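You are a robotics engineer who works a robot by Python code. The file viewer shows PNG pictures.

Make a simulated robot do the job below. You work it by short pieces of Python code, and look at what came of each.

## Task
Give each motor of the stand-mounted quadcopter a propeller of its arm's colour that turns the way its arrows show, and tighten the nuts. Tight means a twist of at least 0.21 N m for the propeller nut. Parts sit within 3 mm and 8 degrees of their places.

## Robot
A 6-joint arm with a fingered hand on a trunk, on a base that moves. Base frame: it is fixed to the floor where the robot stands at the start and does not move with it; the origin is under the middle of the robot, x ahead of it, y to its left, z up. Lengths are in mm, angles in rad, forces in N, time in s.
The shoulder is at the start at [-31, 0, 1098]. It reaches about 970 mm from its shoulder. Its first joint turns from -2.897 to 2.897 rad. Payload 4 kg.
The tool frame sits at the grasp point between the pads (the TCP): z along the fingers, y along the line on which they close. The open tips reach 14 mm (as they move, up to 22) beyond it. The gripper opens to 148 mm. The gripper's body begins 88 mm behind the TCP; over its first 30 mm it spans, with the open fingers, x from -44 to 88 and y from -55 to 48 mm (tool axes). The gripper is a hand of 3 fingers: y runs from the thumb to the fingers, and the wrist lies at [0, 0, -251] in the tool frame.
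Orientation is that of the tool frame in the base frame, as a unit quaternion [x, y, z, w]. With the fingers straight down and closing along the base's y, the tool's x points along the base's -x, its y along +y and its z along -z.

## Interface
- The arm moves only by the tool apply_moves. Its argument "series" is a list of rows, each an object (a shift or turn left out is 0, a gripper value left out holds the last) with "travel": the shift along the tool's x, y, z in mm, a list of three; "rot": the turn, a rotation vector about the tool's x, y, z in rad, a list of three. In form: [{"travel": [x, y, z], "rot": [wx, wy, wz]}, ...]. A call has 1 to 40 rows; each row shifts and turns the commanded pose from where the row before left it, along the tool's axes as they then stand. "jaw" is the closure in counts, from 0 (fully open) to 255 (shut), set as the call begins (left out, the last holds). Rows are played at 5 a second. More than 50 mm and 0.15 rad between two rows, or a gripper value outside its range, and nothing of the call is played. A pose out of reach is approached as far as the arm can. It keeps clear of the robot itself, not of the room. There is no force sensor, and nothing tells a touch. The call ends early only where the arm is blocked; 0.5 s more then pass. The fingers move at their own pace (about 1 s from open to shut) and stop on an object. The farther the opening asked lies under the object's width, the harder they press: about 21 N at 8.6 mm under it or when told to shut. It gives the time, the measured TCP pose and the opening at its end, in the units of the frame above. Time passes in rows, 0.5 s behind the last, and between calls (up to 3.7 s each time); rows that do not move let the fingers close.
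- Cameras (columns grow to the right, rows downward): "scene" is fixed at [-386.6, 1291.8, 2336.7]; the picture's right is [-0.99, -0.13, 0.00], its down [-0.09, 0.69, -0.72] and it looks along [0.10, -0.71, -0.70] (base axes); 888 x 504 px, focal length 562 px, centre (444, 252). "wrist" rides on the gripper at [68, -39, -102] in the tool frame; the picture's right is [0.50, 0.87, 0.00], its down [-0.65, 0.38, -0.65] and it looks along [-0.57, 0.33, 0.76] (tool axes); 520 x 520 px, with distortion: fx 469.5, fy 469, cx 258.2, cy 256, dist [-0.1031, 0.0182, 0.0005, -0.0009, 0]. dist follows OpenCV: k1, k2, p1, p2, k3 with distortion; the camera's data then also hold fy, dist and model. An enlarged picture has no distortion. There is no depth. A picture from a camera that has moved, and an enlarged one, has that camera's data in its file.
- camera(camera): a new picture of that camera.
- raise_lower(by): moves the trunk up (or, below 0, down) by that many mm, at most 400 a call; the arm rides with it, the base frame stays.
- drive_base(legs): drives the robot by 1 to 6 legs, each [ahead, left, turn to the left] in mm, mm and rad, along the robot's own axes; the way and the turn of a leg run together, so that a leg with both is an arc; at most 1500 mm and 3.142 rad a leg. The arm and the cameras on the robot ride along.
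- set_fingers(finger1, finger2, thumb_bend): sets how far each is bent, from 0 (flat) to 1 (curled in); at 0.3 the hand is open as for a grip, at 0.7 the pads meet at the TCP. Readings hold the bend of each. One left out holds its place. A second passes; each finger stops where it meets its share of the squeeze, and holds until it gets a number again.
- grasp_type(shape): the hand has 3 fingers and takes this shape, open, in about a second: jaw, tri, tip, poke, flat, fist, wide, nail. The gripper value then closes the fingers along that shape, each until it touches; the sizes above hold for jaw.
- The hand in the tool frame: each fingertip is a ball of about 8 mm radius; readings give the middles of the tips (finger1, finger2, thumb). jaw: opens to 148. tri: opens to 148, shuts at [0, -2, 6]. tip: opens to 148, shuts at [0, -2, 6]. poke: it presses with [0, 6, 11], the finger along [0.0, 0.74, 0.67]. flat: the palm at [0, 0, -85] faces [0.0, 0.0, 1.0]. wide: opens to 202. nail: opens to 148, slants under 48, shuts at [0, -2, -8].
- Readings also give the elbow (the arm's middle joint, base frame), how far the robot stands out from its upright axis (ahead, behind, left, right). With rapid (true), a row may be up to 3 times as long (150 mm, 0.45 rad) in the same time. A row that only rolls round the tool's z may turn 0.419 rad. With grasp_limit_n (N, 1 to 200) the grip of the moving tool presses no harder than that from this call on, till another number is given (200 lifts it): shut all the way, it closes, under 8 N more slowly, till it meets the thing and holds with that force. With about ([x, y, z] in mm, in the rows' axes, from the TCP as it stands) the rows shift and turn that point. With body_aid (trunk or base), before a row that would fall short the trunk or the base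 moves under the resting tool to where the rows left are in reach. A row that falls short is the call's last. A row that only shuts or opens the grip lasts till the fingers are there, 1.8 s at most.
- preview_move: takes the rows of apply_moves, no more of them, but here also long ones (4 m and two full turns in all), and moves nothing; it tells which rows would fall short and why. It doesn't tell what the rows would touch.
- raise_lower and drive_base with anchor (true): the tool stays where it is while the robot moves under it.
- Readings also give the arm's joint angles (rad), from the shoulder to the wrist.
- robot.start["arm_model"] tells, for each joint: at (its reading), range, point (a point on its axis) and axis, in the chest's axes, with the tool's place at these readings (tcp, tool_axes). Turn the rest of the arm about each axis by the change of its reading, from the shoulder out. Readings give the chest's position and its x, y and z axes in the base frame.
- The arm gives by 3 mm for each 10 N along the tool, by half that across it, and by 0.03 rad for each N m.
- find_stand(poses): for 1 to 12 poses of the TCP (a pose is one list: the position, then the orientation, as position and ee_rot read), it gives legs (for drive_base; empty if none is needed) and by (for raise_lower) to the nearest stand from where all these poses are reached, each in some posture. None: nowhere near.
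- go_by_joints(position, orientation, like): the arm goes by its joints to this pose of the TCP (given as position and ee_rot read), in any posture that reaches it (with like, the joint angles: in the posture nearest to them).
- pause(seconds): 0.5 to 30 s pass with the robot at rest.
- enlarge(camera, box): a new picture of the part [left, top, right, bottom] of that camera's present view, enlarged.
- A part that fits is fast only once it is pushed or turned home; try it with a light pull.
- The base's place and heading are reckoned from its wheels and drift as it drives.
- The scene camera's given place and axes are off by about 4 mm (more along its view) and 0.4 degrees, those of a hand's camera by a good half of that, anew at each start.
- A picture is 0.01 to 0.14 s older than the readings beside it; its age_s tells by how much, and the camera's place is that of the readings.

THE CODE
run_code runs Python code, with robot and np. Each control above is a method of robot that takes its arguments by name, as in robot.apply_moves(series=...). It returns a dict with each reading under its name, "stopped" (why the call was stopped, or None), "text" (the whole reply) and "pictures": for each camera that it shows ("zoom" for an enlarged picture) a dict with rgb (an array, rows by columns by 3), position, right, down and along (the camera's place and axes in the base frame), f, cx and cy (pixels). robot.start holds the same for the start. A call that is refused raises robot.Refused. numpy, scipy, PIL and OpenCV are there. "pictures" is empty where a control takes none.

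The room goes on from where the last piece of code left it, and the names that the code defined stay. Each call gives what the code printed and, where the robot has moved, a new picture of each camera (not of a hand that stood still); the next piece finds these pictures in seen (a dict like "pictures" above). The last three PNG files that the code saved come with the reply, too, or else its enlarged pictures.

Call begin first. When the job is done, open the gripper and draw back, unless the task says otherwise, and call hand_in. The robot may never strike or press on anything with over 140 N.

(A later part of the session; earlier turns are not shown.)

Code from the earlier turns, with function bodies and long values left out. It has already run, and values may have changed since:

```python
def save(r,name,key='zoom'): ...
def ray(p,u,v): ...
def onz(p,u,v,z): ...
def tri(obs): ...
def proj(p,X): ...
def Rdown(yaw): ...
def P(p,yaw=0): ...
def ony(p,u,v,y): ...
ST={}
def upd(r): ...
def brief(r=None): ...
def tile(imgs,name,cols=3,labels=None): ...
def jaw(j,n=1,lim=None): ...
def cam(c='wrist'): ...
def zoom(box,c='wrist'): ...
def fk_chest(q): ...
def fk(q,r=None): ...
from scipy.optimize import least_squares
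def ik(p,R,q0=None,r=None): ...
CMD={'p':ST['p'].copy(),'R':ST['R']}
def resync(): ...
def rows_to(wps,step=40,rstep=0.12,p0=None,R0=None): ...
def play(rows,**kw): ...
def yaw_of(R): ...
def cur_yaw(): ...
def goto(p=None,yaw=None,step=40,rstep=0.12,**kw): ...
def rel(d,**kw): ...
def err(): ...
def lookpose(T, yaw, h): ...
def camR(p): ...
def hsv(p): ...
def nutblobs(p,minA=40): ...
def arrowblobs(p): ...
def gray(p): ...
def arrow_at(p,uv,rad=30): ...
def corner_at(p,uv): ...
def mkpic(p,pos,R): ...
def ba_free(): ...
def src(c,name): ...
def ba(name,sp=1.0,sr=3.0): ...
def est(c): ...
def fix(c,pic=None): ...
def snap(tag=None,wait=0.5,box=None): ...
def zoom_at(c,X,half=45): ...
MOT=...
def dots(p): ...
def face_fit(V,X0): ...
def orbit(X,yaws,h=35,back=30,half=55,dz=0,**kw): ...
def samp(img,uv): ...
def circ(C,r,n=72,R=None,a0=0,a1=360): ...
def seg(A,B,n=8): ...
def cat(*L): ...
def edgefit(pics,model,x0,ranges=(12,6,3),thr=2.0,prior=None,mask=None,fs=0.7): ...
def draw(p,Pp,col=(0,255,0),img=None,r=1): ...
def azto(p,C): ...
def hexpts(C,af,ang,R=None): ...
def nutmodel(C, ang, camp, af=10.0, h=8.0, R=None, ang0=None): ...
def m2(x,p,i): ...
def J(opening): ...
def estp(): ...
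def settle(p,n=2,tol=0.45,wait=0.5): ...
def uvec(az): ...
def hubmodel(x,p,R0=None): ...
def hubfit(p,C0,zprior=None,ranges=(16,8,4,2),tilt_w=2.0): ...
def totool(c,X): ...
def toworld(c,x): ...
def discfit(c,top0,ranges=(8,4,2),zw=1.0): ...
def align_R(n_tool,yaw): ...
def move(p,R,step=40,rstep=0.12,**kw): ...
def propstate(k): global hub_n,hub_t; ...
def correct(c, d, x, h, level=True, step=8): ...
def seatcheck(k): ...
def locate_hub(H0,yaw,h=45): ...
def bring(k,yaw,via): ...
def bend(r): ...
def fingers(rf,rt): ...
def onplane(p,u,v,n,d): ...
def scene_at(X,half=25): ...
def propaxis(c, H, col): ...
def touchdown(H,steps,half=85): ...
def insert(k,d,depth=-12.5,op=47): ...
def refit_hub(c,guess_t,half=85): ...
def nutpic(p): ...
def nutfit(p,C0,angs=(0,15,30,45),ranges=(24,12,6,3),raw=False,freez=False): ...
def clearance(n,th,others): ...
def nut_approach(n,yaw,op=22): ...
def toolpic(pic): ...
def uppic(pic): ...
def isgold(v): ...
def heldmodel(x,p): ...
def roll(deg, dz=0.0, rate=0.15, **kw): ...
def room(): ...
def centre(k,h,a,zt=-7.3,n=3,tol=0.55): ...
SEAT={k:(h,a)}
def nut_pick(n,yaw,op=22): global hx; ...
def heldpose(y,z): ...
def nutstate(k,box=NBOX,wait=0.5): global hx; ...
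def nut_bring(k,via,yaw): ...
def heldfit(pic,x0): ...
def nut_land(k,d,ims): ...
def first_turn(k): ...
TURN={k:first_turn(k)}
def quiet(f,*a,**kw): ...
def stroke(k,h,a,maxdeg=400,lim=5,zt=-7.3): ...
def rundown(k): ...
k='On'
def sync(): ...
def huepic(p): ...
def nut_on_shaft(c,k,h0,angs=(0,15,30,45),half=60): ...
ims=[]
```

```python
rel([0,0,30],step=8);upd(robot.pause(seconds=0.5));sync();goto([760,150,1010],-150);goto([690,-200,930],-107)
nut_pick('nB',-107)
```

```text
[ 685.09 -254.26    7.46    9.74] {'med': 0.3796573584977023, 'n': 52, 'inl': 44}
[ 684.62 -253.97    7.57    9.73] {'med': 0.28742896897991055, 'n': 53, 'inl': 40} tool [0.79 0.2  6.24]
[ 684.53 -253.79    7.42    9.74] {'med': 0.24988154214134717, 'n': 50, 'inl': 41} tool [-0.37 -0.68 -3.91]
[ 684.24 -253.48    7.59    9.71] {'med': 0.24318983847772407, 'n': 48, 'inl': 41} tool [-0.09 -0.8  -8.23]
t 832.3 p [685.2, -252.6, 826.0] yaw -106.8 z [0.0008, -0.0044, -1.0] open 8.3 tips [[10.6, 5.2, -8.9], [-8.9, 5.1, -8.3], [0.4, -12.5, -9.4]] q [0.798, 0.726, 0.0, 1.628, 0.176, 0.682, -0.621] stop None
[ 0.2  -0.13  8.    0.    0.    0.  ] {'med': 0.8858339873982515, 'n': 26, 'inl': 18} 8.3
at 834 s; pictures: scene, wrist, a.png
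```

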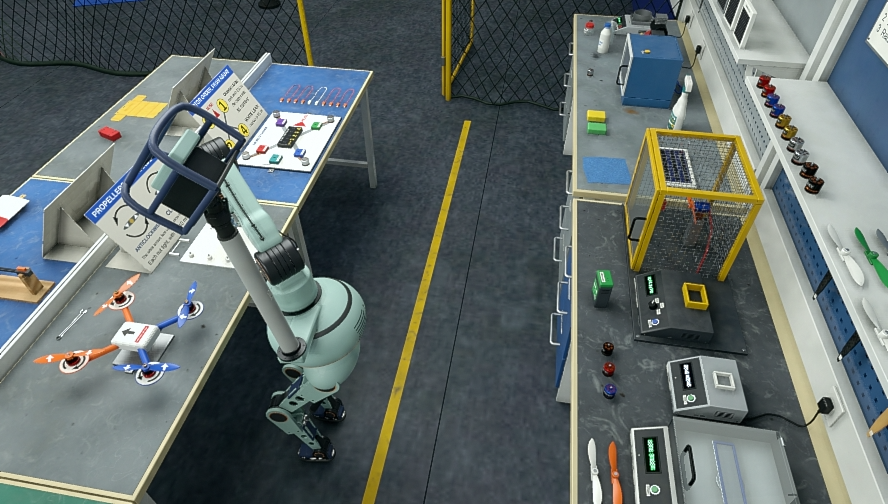

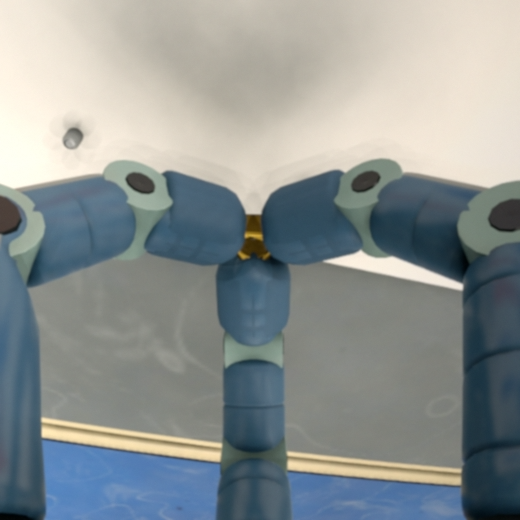

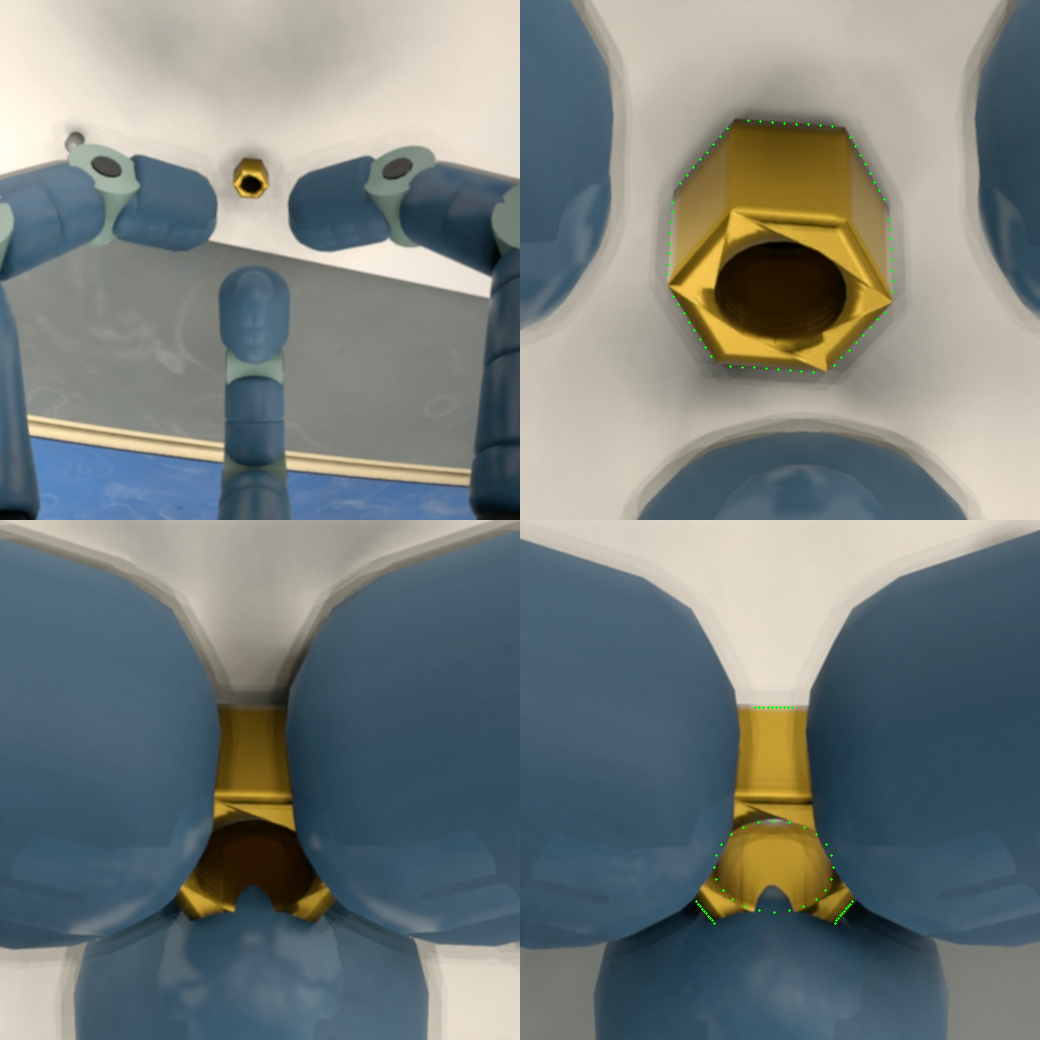

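```python
sync();k='Of';d=nut_bring(k,[([690,-200,1000],-107),([740,250,1010],0)],102)
ims=[]
for i in range(3):
    if np.hypot(*d[:2])<0.6: break
    rel([-0.7*d[0],-0.7*d[1],0.5*(1.5-d[2])]);c,d,im=nutstate(k);ims.append(im)
if ims: tile(ims,'b.png',3)
```

```text
room (np.float64(328.76318284606634), np.float64(6.990085100596063))
held top [ 0.23 -0.08] bottom [ 0.23 -0.08] lean 0.0 16 disc 135 bottom-shaft [ 1.61  0.63 22.28] cmdz 963.57 open 7.9
held top [ 0.25 -0.08] bottom [ 0.25 -0.08] lean 0.0 18 disc 120 bottom-shaft [0.52 0.61 5.43] cmdz 947.28 open 7.9
held top [ 0.26 -0.07] bottom [ 0.26 -0.07] lean 0.0 16 disc 118 bottom-shaft [-0.33  0.48  1.55] cmdz 943.86 open 7.9
held top [ 0.59 -0.36] bottom [ 0.59 -0.36] lean 0.0 21 disc 121 bottom-shaft [-0.46 -0.87  1.45] cmdz 943.81 open 8.6
held top [ 0.54 -0.34] bottom [ 0.54 -0.34] lean 0.0 19 disc 118 bottom-shaft [ 0.6  -0.65  0.49] cmdz 943.84 open 8.6
held top [ 0.66 -0.29] bottom [ 0.66 -0.29] lean 0.0 19 disc 117 bottom-shaft [0.53 0.23 0.66] cmdz 944.34 open 8.1
at 851 s; pictures: scene, wrist, a.png, b.png
```

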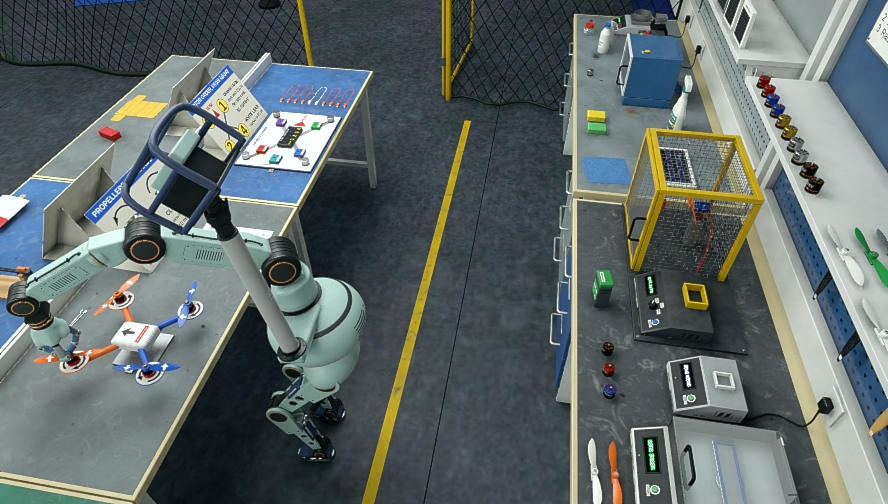

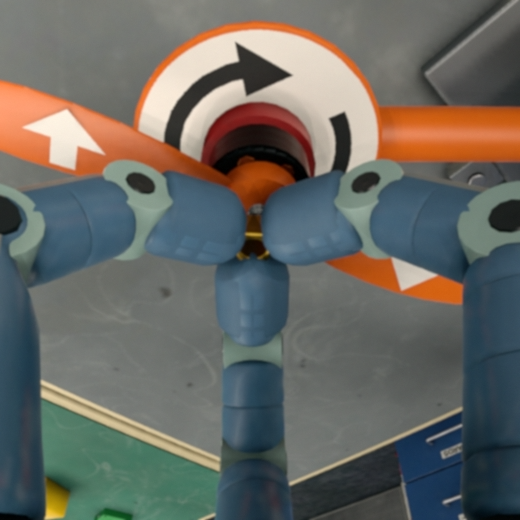

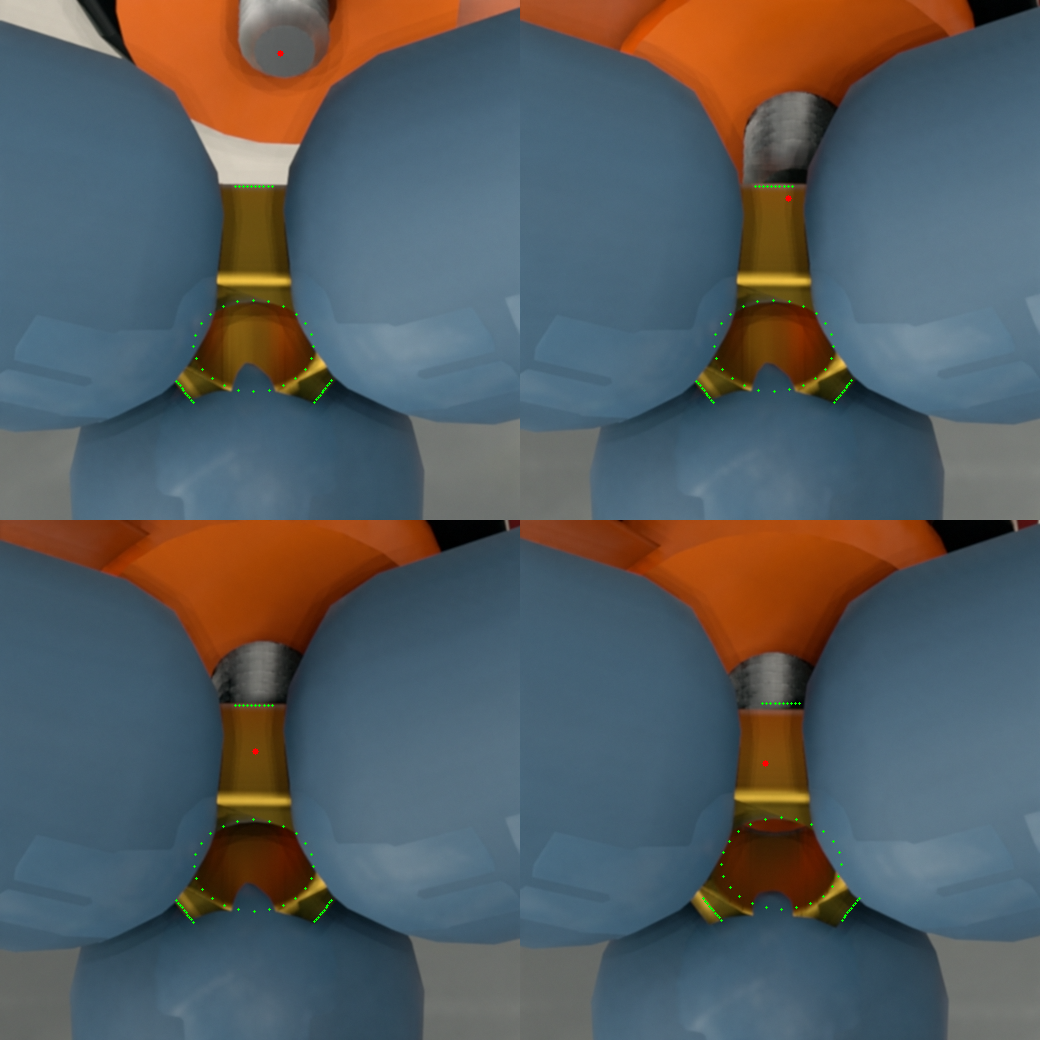

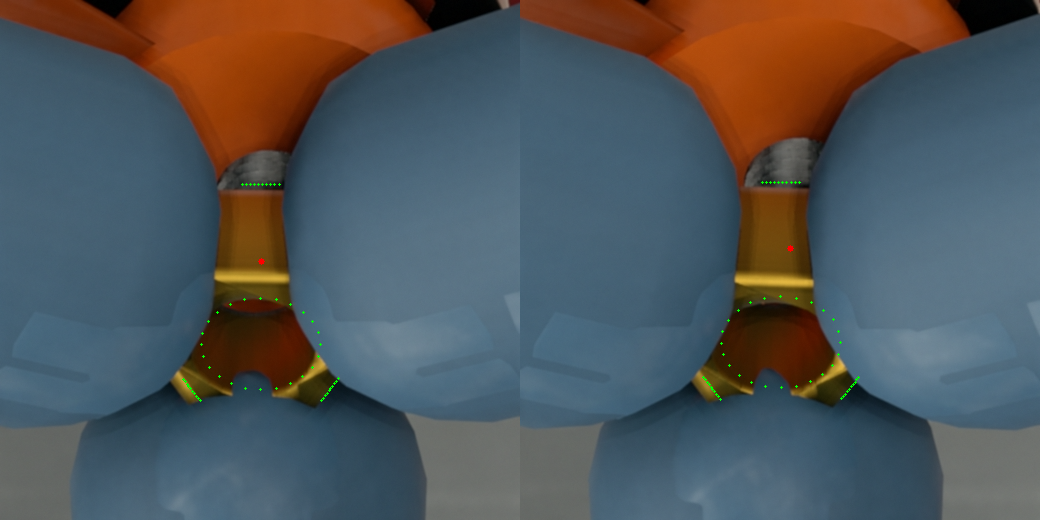

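```python
_heldfit=heldfit
def heldfit(pic,x0):
    p=uppic(pic);x=np.array([0.1,-0.15,8,0,0,0.]);return x,{'inl':0},draw(p,np.vstack([heldmodel(x,p)[0],circ(x[:3],3.25,24)[0]]))
c,d,im=nutstate(k,wait=0);ims=[]
for i in range(3):
    if np.hypot(*d[:2])<0.6: break
    rel([-0.55*d[0],-0.55*d[1],0]);c,d,im=nutstate(k);ims.append(im)
if np.hypot(*d[:2])<0.8: d=nut_land(k,d,ims)
tile(ims,'a.png',3)
```

```text
held top [ 0.1  -0.15] bottom [ 0.1  -0.15] lean 0.0 0 disc 116 bottom-shaft [0.55 0.82 0.64] cmdz 944.34 open 8.1
held top [ 0.1  -0.15] bottom [ 0.1  -0.15] lean 0.0 0 disc 120 bottom-shaft [-0.74  0.49  1.59] cmdz 944.34 open 8.0
held top [ 0.1  -0.15] bottom [ 0.1  -0.15] lean 0.0 0 disc 119 bottom-shaft [0.33 0.56 1.79] cmdz 944.34 open 8.0
held top [ 0.1  -0.15] bottom [ 0.1  -0.15] lean 0.0 0 disc 122 bottom-shaft [ 0.44 -0.39  1.63] cmdz 944.34 open 8.0
held top [ 0.1  -0.15] bottom [ 0.1  -0.15] lean 0.0 0 disc 117 bottom-shaft [-0.49 -0.42  0.12] cmdz 942.91 open 8.0
held top [ 0.1  -0.15] bottom [ 0.1  -0.15] lean 0.0 0 disc 119 bottom-shaft [ 0.16 -0.16 -0.95] cmdz 941.79 open 7.9
held top [ 0.1  -0.15] bottom [ 0.1  -0.15] lean 0.0 0 disc 114 bottom-shaft [ 0.24 -0.03 -1.37] cmdz 940.84 open 8.0
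at 857 s; pictures: scene, wrist, a.png
```

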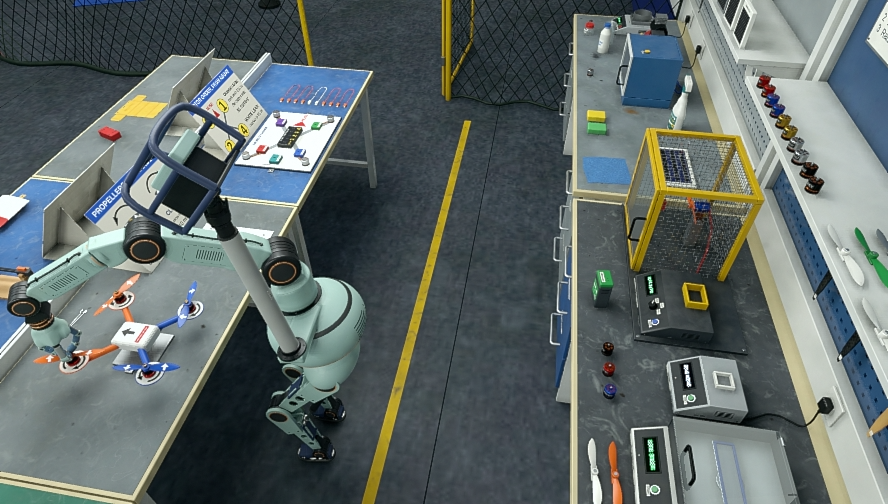

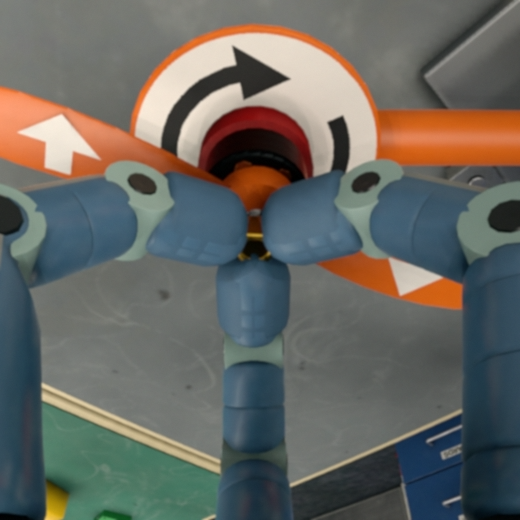

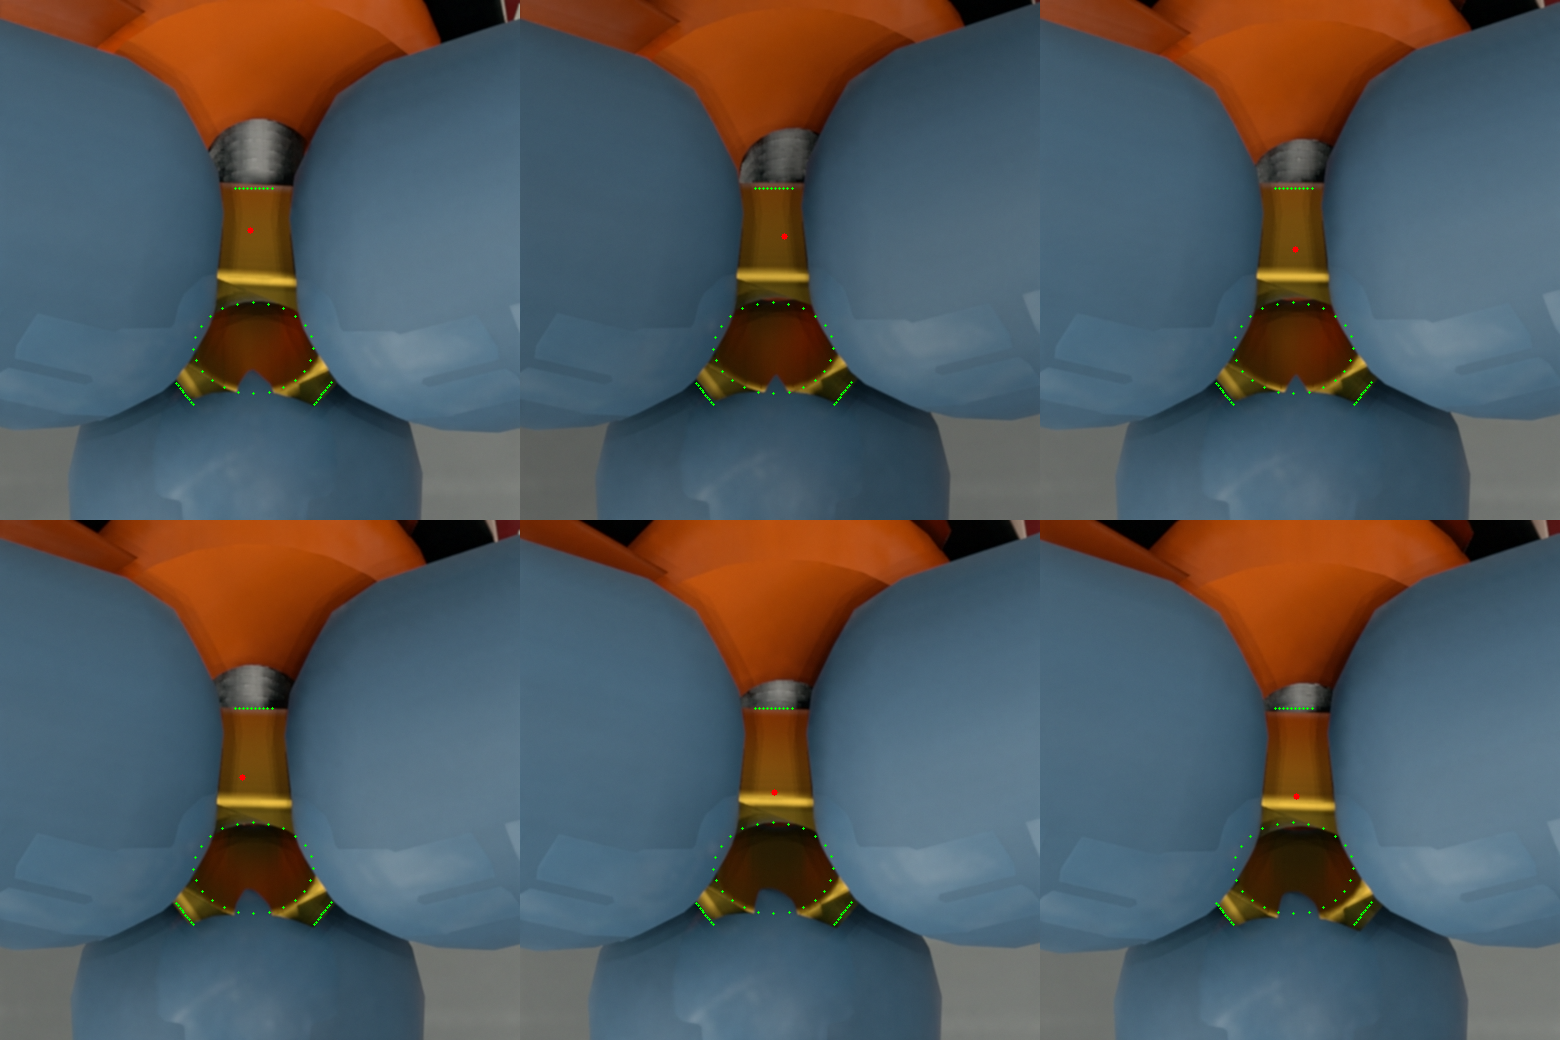

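```python
TURN[k]=first_turn(k)
```

```text
shaft in tool [ 0.3   0.17 -1.53] 90 8.7 -0.895
shaft in tool [ 0.31 -0.27 -1.69] 117 8.4 1.014
shaft in tool [ 0.08 -0.09 -1.66] 96 7.5 2.923
at 868 s; pictures: scene, wrist, a.png
```

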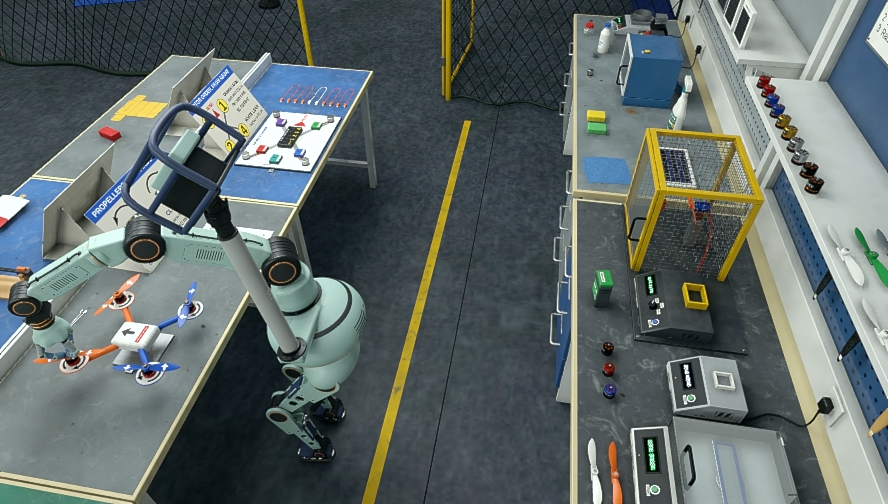

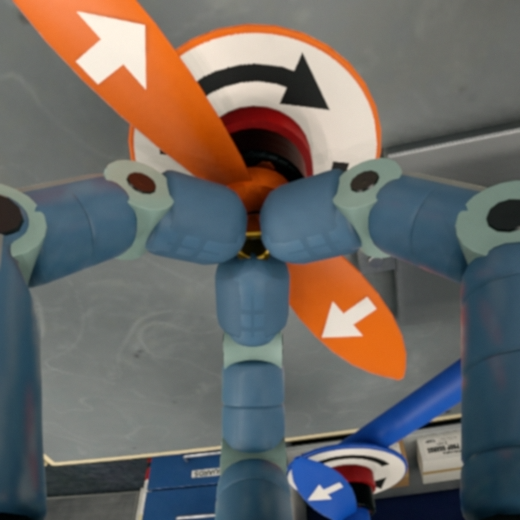

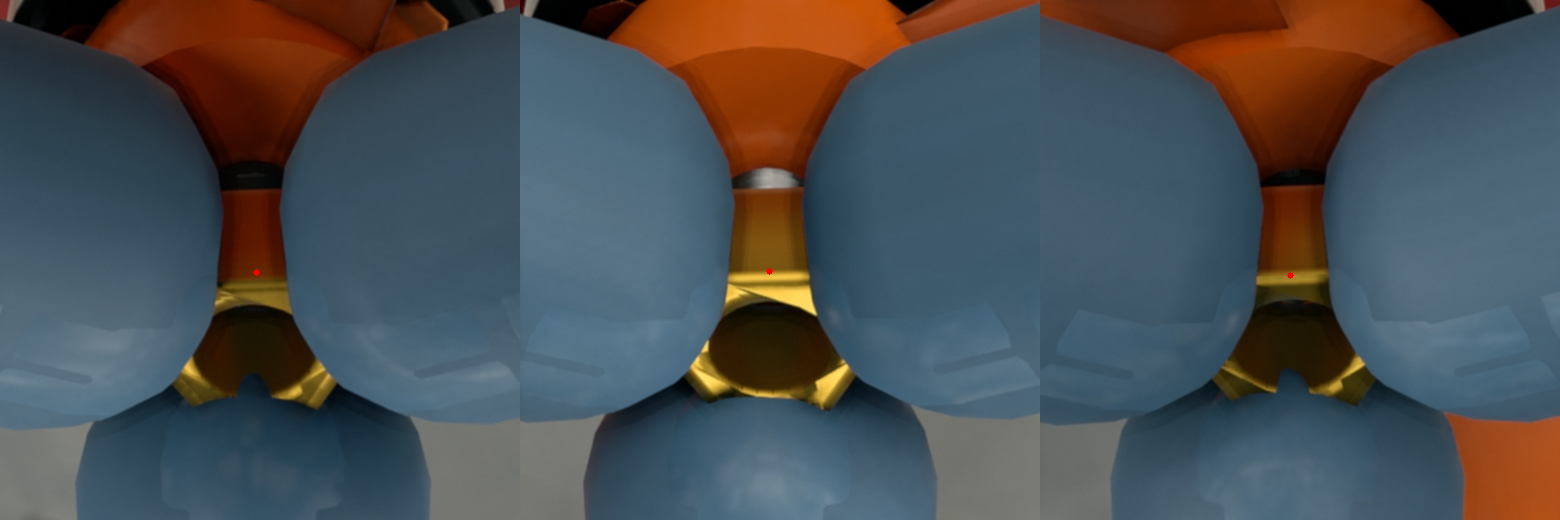

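```python
h,a=rundown(k); print(SEAT)
```

```text
Of nut top above shaft 6.27 side -0.26 corner 15.9 {'med': 0.8199617603733235, 'n': 85, 'inl': 50} score 1.92 disc 91 shaft in tool [ 0.08 -0.08 -1.63]
== stroke 303 deg, h 5.97 -> 5.30, corner 16.8 lag 2.8, openings 7.6 7.3 total 628
== stroke 304 deg, h 5.11 -> 4.55, corner 14.2 lag 0.4, openings 6.5 6.5 total 932
== stroke 301 deg, h 4.28 -> 3.70, corner 16.5 lag 2.2, openings 6.0 5.9 total 1230
== stroke 303 deg, h 3.32 -> 2.96, corner 15.9 lag 2.4, openings 6.1 6.0 total 1532
== stroke 118 deg, h 2.91 -> 2.67, corner 21.4 lag 4.4, openings 6.4 6.5 total 1646
== stroke 90 deg, h 2.87 -> 2.40, corner 54.6 lag 2.7, openings 7.6 7.1 total 1733
== stroke 90 deg, h 2.44 -> 2.19, corner 8.5 lag 43.9, openings 7.6 7.1 total 1779
== stroke 25 deg, h 2.29 -> 2.34, corner 6.5 lag 24.8, openings 7.9 7.9 total 1779
last moved 2.0024179958448585
{'Bn': (np.float64(2.3112896822796256), np.float64(52.98039028572802)), 'Bf': (np.float64(2.3054332289712867), np.float64(25.07614592396542)), 'On': (np.float64(2.0886498621361955), np.float64(43.86474765168726)), 'Of': (np.float64(2.3423984371987197), np.float64(6.52145565931534))}
at 966 s; pictures: scene, wrist, a.png
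```

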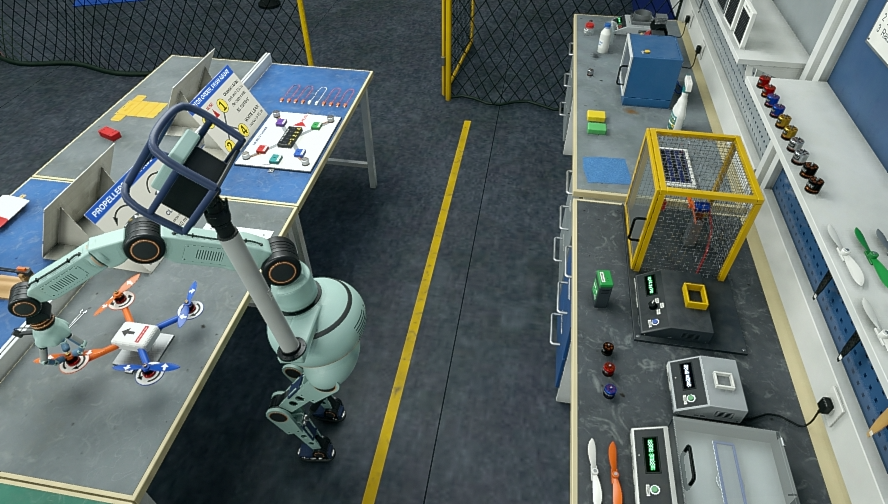

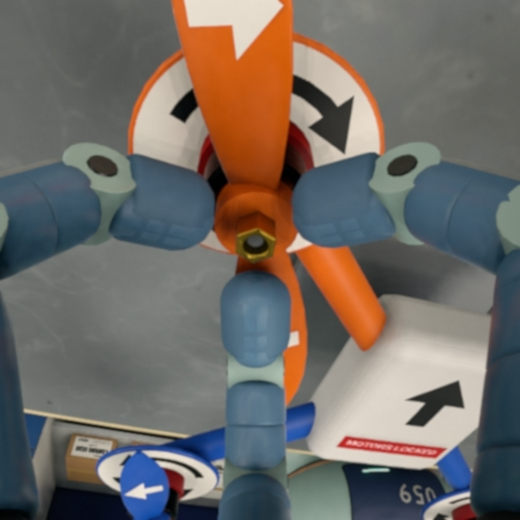

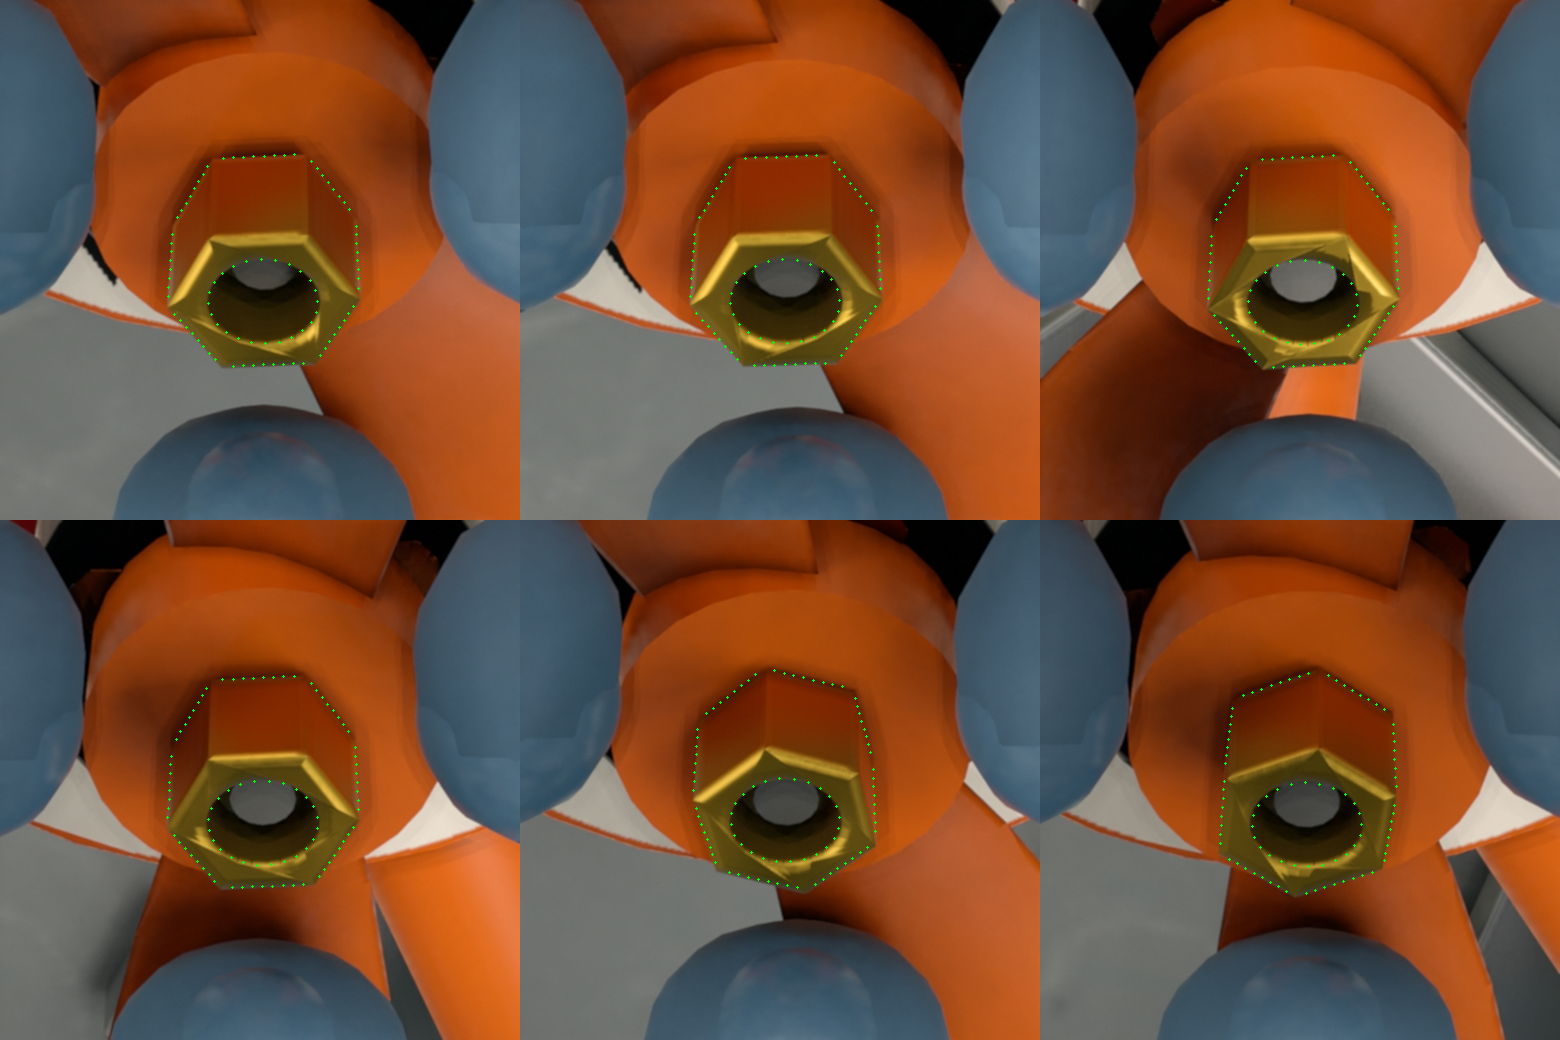

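```python
rel([0,0,40],step=8);upd(robot.pause(seconds=0.5));sync();jaw(J(48),1,lim=20)
SV=[]
for p,yy in[([900,380,1000],-80),([900,265,1000],-30),([920,170,1000],20)]:
    goto(p,yy);c=snap(wait=0.8);c['z']=zoom_at(c,np.array([1046,265,822.]),110);SV.append(c);print(c['j'])
tile([c['w']['rgb'] for c in SV]+[c['z']['rgb'] for c in SV],'a.png')
```

```text
[-0.396, 0.717, 0.0, 1.0, -0.072, 1.278, 0.257]
[-0.213, 0.595, 0.0, 1.213, -0.038, 1.18, -0.803]
[-0.051, 0.607, 0.0, 1.182, -0.014, 1.194, -1.848]
at 978 s; pictures: scene, wrist, a.png
```

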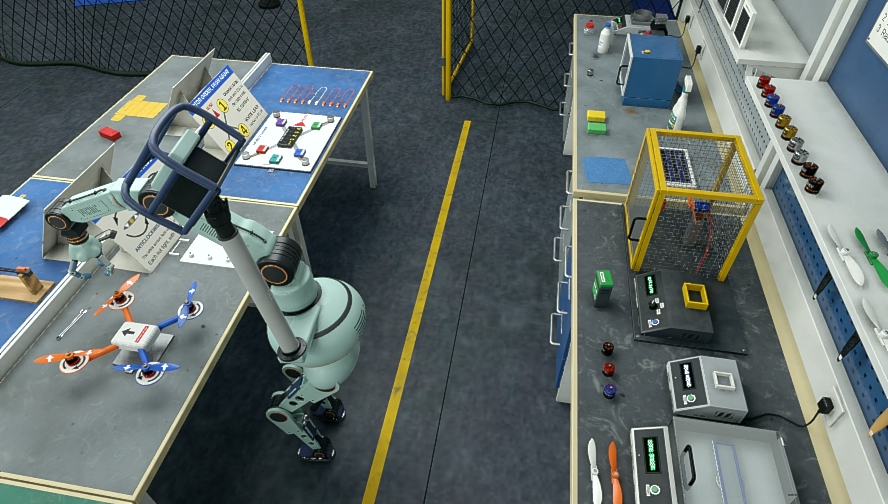

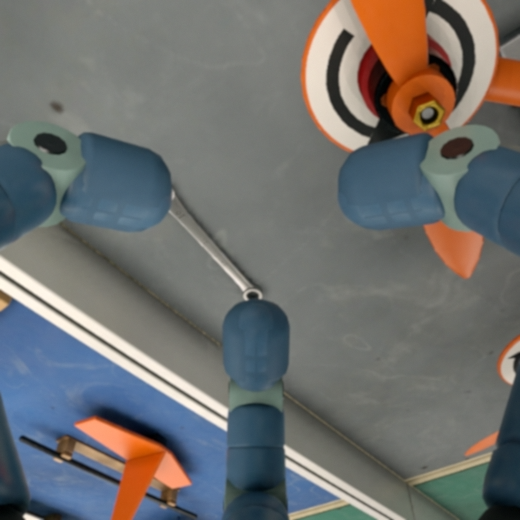

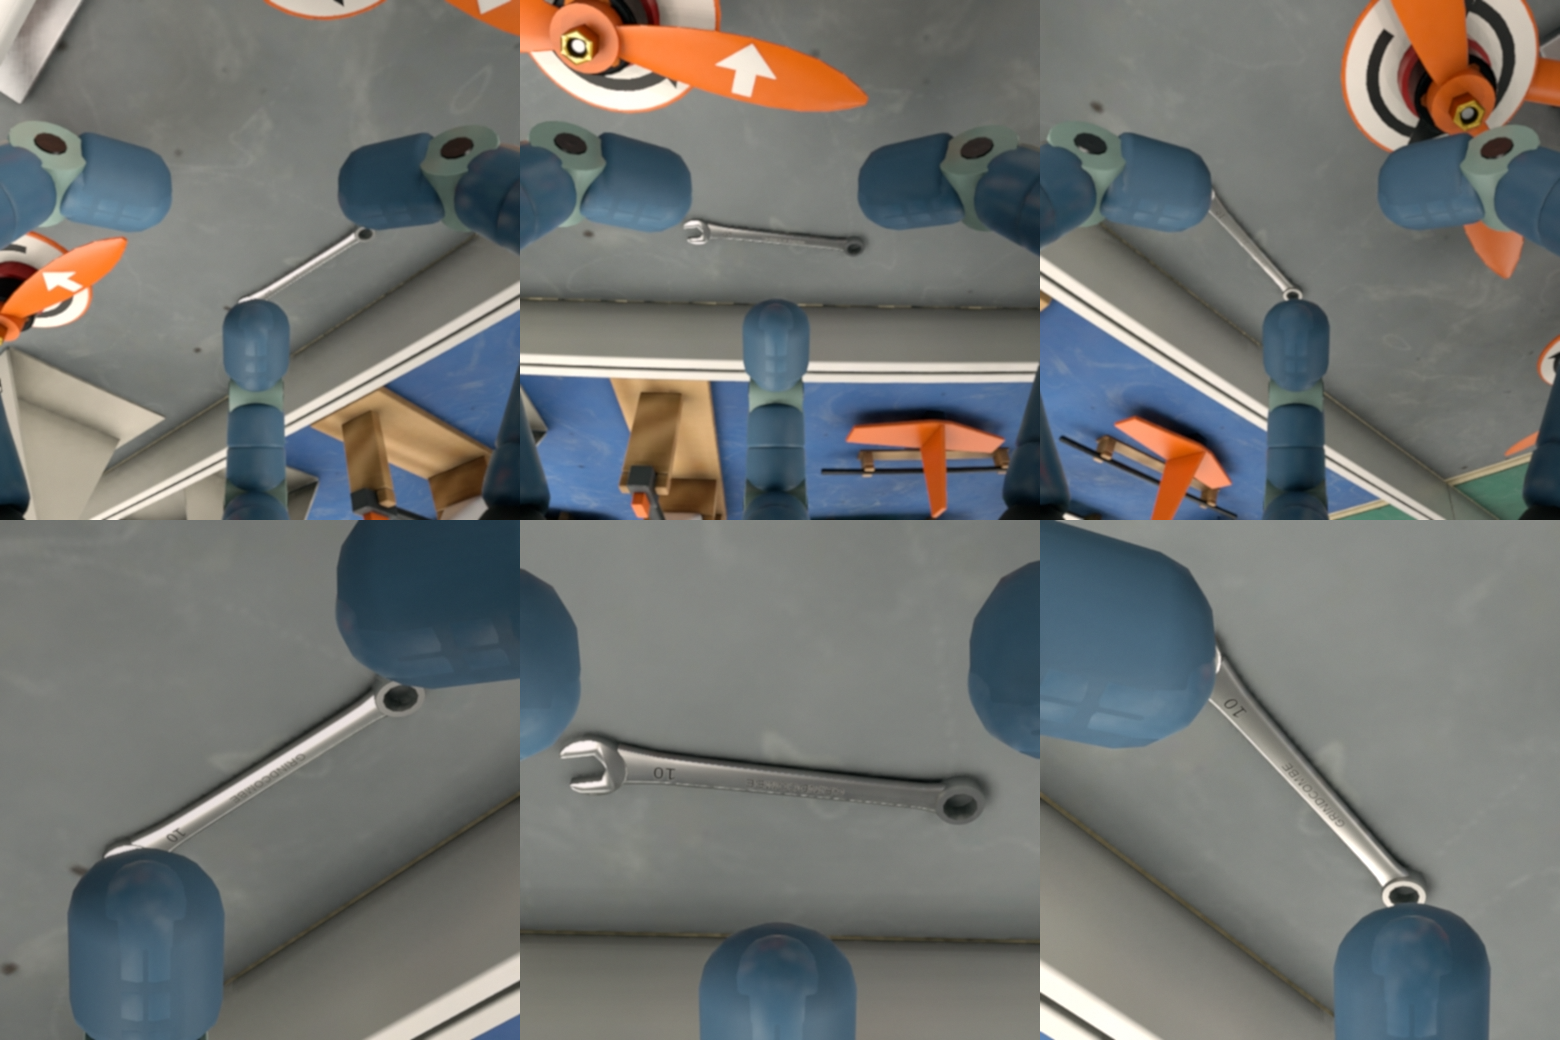

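```python
print('ring',*tri([(SV[0]['z'],401,177),(SV[1]['z'],440,284),(SV[2]['z'],364,375)]))
print('10',*tri([(SV[0]['z'],176,315),(SV[1]['z'],144,252),(SV[2]['z'],196,188)]))
w=SV[1]['w']
print('div foot',onz(w,20,299,820),onz(w,500,311,820))
for uv in[(20,357),(20,376),(500,367),(500,385)]:
    print([onz(w,*uv,z).round(0).tolist() for z in(860,880,900)])
w=SV[2]['w']
for uv in[(20,272),(20,292)]: print([onz(w,*uv,z).round(0).tolist() for z in(860,880,900)])
w=SV[0]['w']
for uv in[(500,302),(500,322)]: print([onz(w,*uv,z).round(0).tolist() for z in(860,880,900)])
goto([700,140,1030],-120);goto([600,137,1030],-210);jaw(J(140),1);c1=snap();goto([590,40,1000],-240);c2=snap()
tile([c1['w']['rgb'],c2['w']['rgb']],'a.png');print(ST['r']['text'])
```

```text
ring [1052.77  324.15  826.8 ] [0.54 0.18 0.37]
10 [1039.76  228.33  825.05] [0.44 0.09 0.44]
div foot [1115.16   54.71  820.  ] [1135.13  487.05  820.  ]
[[1146.0, 59.0, 860.0], [1119.0, 76.0, 880.0], [1092.0, 93.0, 900.0]]
[[1175.0, 48.0, 860.0], [1145.0, 66.0, 880.0], [1116.0, 85.0, 900.0]]
[[1166.0, 482.0, 860.0], [1137.0, 464.0, 880.0], [1108.0, 447.0, 900.0]]
[[1195.0, 493.0, 860.0], [1164.0, 474.0, 880.0], [1132.0, 455.0, 900.0]]
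[[1143.0, 173.0, 860.0], [1120.0, 168.0, 880.0], [1097.0, 163.0, 900.0]]
[[1162.0, 184.0, 860.0], [1138.0, 178.0, 880.0], [1113.0, 172.0, 900.0]]
[[1162.0, 361.0, 860.0], [1136.0, 367.0, 880.0], [1109.0, 374.0, 900.0]]
[[1184.0, 348.0, 860.0], [1156.0, 356.0, 880.0], [1128.0, 363.0, 900.0]]
time_s: 990.3
position: [587.1, 42.5, 1001.1]
ee_rot: [0.865, -0.501, 0.002, 0.001]
opening: 137.5
shape: nail
bend: [0.32, 0.32, 0.33]
fingertips: [[68.0, 39.6, 6.2], [-66.6, 38.8, 6.4], [0.2, -77.7, 5.4]]
joint angles: [0.351, -0.15, 0.0, 2.372, 0.073, 0.771, 2.236]
elbow: [338.1, 142.0, 1472.7]
trunk travel left (down, up): [-250.0, 67.0]
robot x, y, heading: [328.0, 136.7, 0.013]
stands out: [355.0, 293.0, 331.0, 260.0]
chest position: [266.7, 133.5, 1102.9]
chest axes: [[0.988, 0.0121, -0.1542], [-0.0122, 0.9999, 0.0], [0.1542, 0.0019, 0.988]]
at 990 s; pictures: scene, wrist, a.png
```

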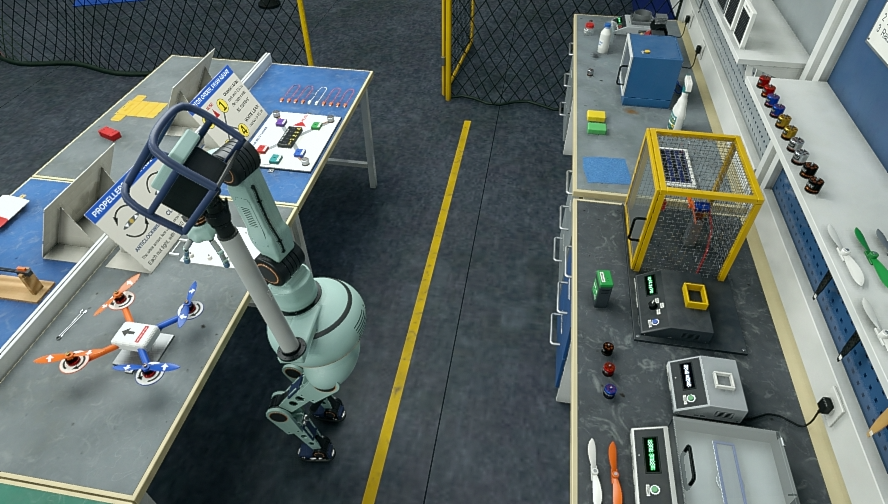

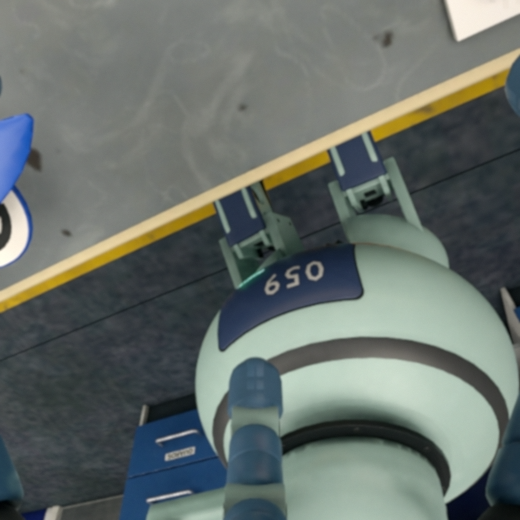

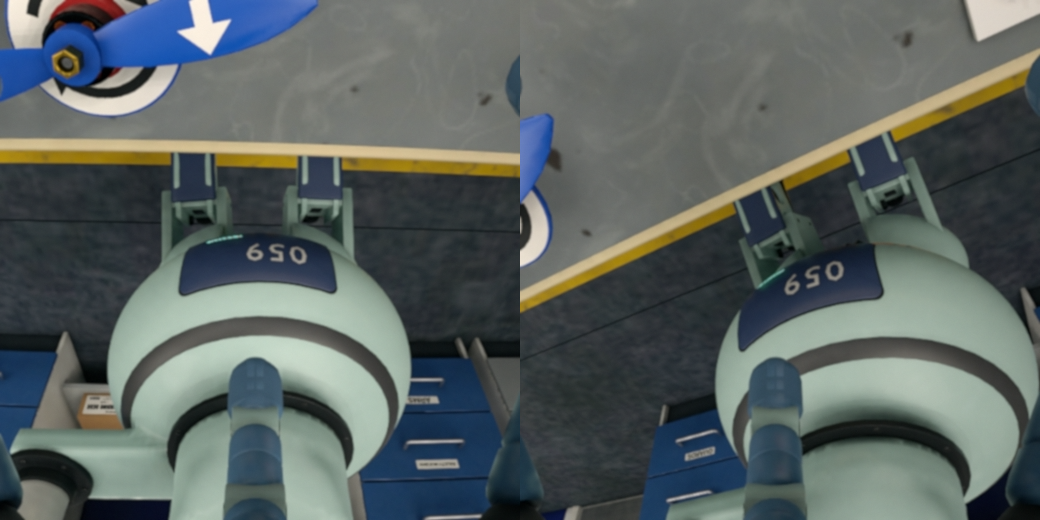

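```python
for a,b in[((180,293),(220,349)),((335,292),(361,296)),((276,254),(297,279)),((226,238),(252,278))]:
    print(*tri([(c1['w'],*a),(c2['w'],*b)]))
print('edge',onz(c1['w'],20,150,820),onz(c1['w'],500,162,820))
sil=[(c1['w'],u,v) for u,v in[(108,370),(120,318),(160,266),(260,229),(360,270),(400,325),(411,380),(395,440)]]+[(c2['w'],u,v) for u,v in[(195,385),(210,325),(460,283),(505,340),(400,248)]]
def f(x): return [np.linalg.norm(np.cross(x[:3]-ray(*s)[0],ray(*s)[1]))-x[3] for s in sil]
s=least_squares(f,[220,135,800,166]);print(s.x,s.fun)
for bx in[380,400,420]:
    r={'chest axes':ST['r']['chest axes'],'chest position':[bx-61.3,260,1103]}
    for z in(821,900,1000): print(bx,z,*ik(np.array([1046,265,z]),Rdown(-1.5),[0,1,0,0.8,0,1.2,0],r))
```

```text
[371.1  205.08 831.  ] [0.11 0.11]
[375.44  65.13 835.72] [0.04 0.04]
[384.01 116.72 794.42] [1.12 1.12]
[381.04 165.53 765.03] [0.57 0.57]
edge [512.11 312.06 820.  ] [499.91 -53.25 820.  ]
[233.1  133.93 823.73 162.35] [-0.29  1.23  0.05  0.03 -0.62  1.83  1.9  -2.86 -0.84  0.39 -1.38  2.1  -1.55]
380 821 [ 0.01  1.1   0.    0.75  0.    1.14 -0.06] 1.3081499700578602e-12
380 900 [ 0.01  0.99  0.    0.73  0.    1.27 -0.06] 4.871831333134365e-13
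380 1000 [ 0.01  0.94  0.    0.54  0.    1.5  -0.06] 5.915538765120046e-14
400 821 [ 0.01  1.01  0.    0.93  0.    1.05 -0.06] 2.980681800590211e-12
400 900 [ 0.01  0.9   0.    0.91  0.    1.17 -0.06] 4.519541118818689e-13
400 1000 [ 0.01  0.82  0.    0.78  0.    1.38 -0.06] 1.388330640831853e-13
420 821 [ 0.01  0.94  0.    1.07  0.    0.97 -0.06] 4.947687454751439e-13
420 900 [ 0.01  0.83  0.    1.06  0.    1.1  -0.06] 3.354489601294674e-13
420 1000 [ 0.01  0.73  0.    0.95  0.    1.3  -0.06] 3.2719464456473736e-13
at 990 s; pictures: none, as the robot has not moved
```

```python
sync();goto([700,130,1040],-97);upd(robot.pause(seconds=0.5));old=ST['r']
r=upd(robot.drive_base(legs=[[66,120,0]]));upd(robot.pause(seconds=1.0));print(ST['r']['text']);sync()
goto([780,265,1040],-97)
rows=rows_to([([1040,265,1000],CMD['R']),([1046,265,822],CMD['R'])])
print(robot.preview_move(series=[x[0] for x in rows])['text'])
```

```text
time_s: 998.6
position: [760.8, 253.6, 1041.4]
ee_rot: [0.748, 0.664, 0.0, 0.001]
opening: 137.5
shape: nail
bend: [0.32, 0.32, 0.33]
fingertips: [[68.0, 39.6, 6.2], [-66.6, 38.8, 6.4], [0.2, -77.7, 5.4]]
joint angles: [0.021, 0.012, 0.0, 2.019, 0.0, 0.953, 0.11]
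elbow: [463.0, 257.9, 1461.1]
trunk travel left (down, up): [-250.0, 67.0]
robot x, y, heading: [387.7, 258.6, 0.006]
stands out: [435.0, 293.0, 331.0, 260.0]
chest position: [329.4, 257.6, 1102.6]
chest axes: [[0.988, 0.0099, -0.1541], [-0.01, 0.9999, 0.0], [0.1541, 0.0015, 0.988]]
every row is in reach
fingertips at the last pose, as now bent (base frame): [[1094.0, 326.0, 816.0], [1077.0, 192.0, 817.0], [969.0, 273.0, 817.0]]
at 999 s; pictures: scene, wrist
```

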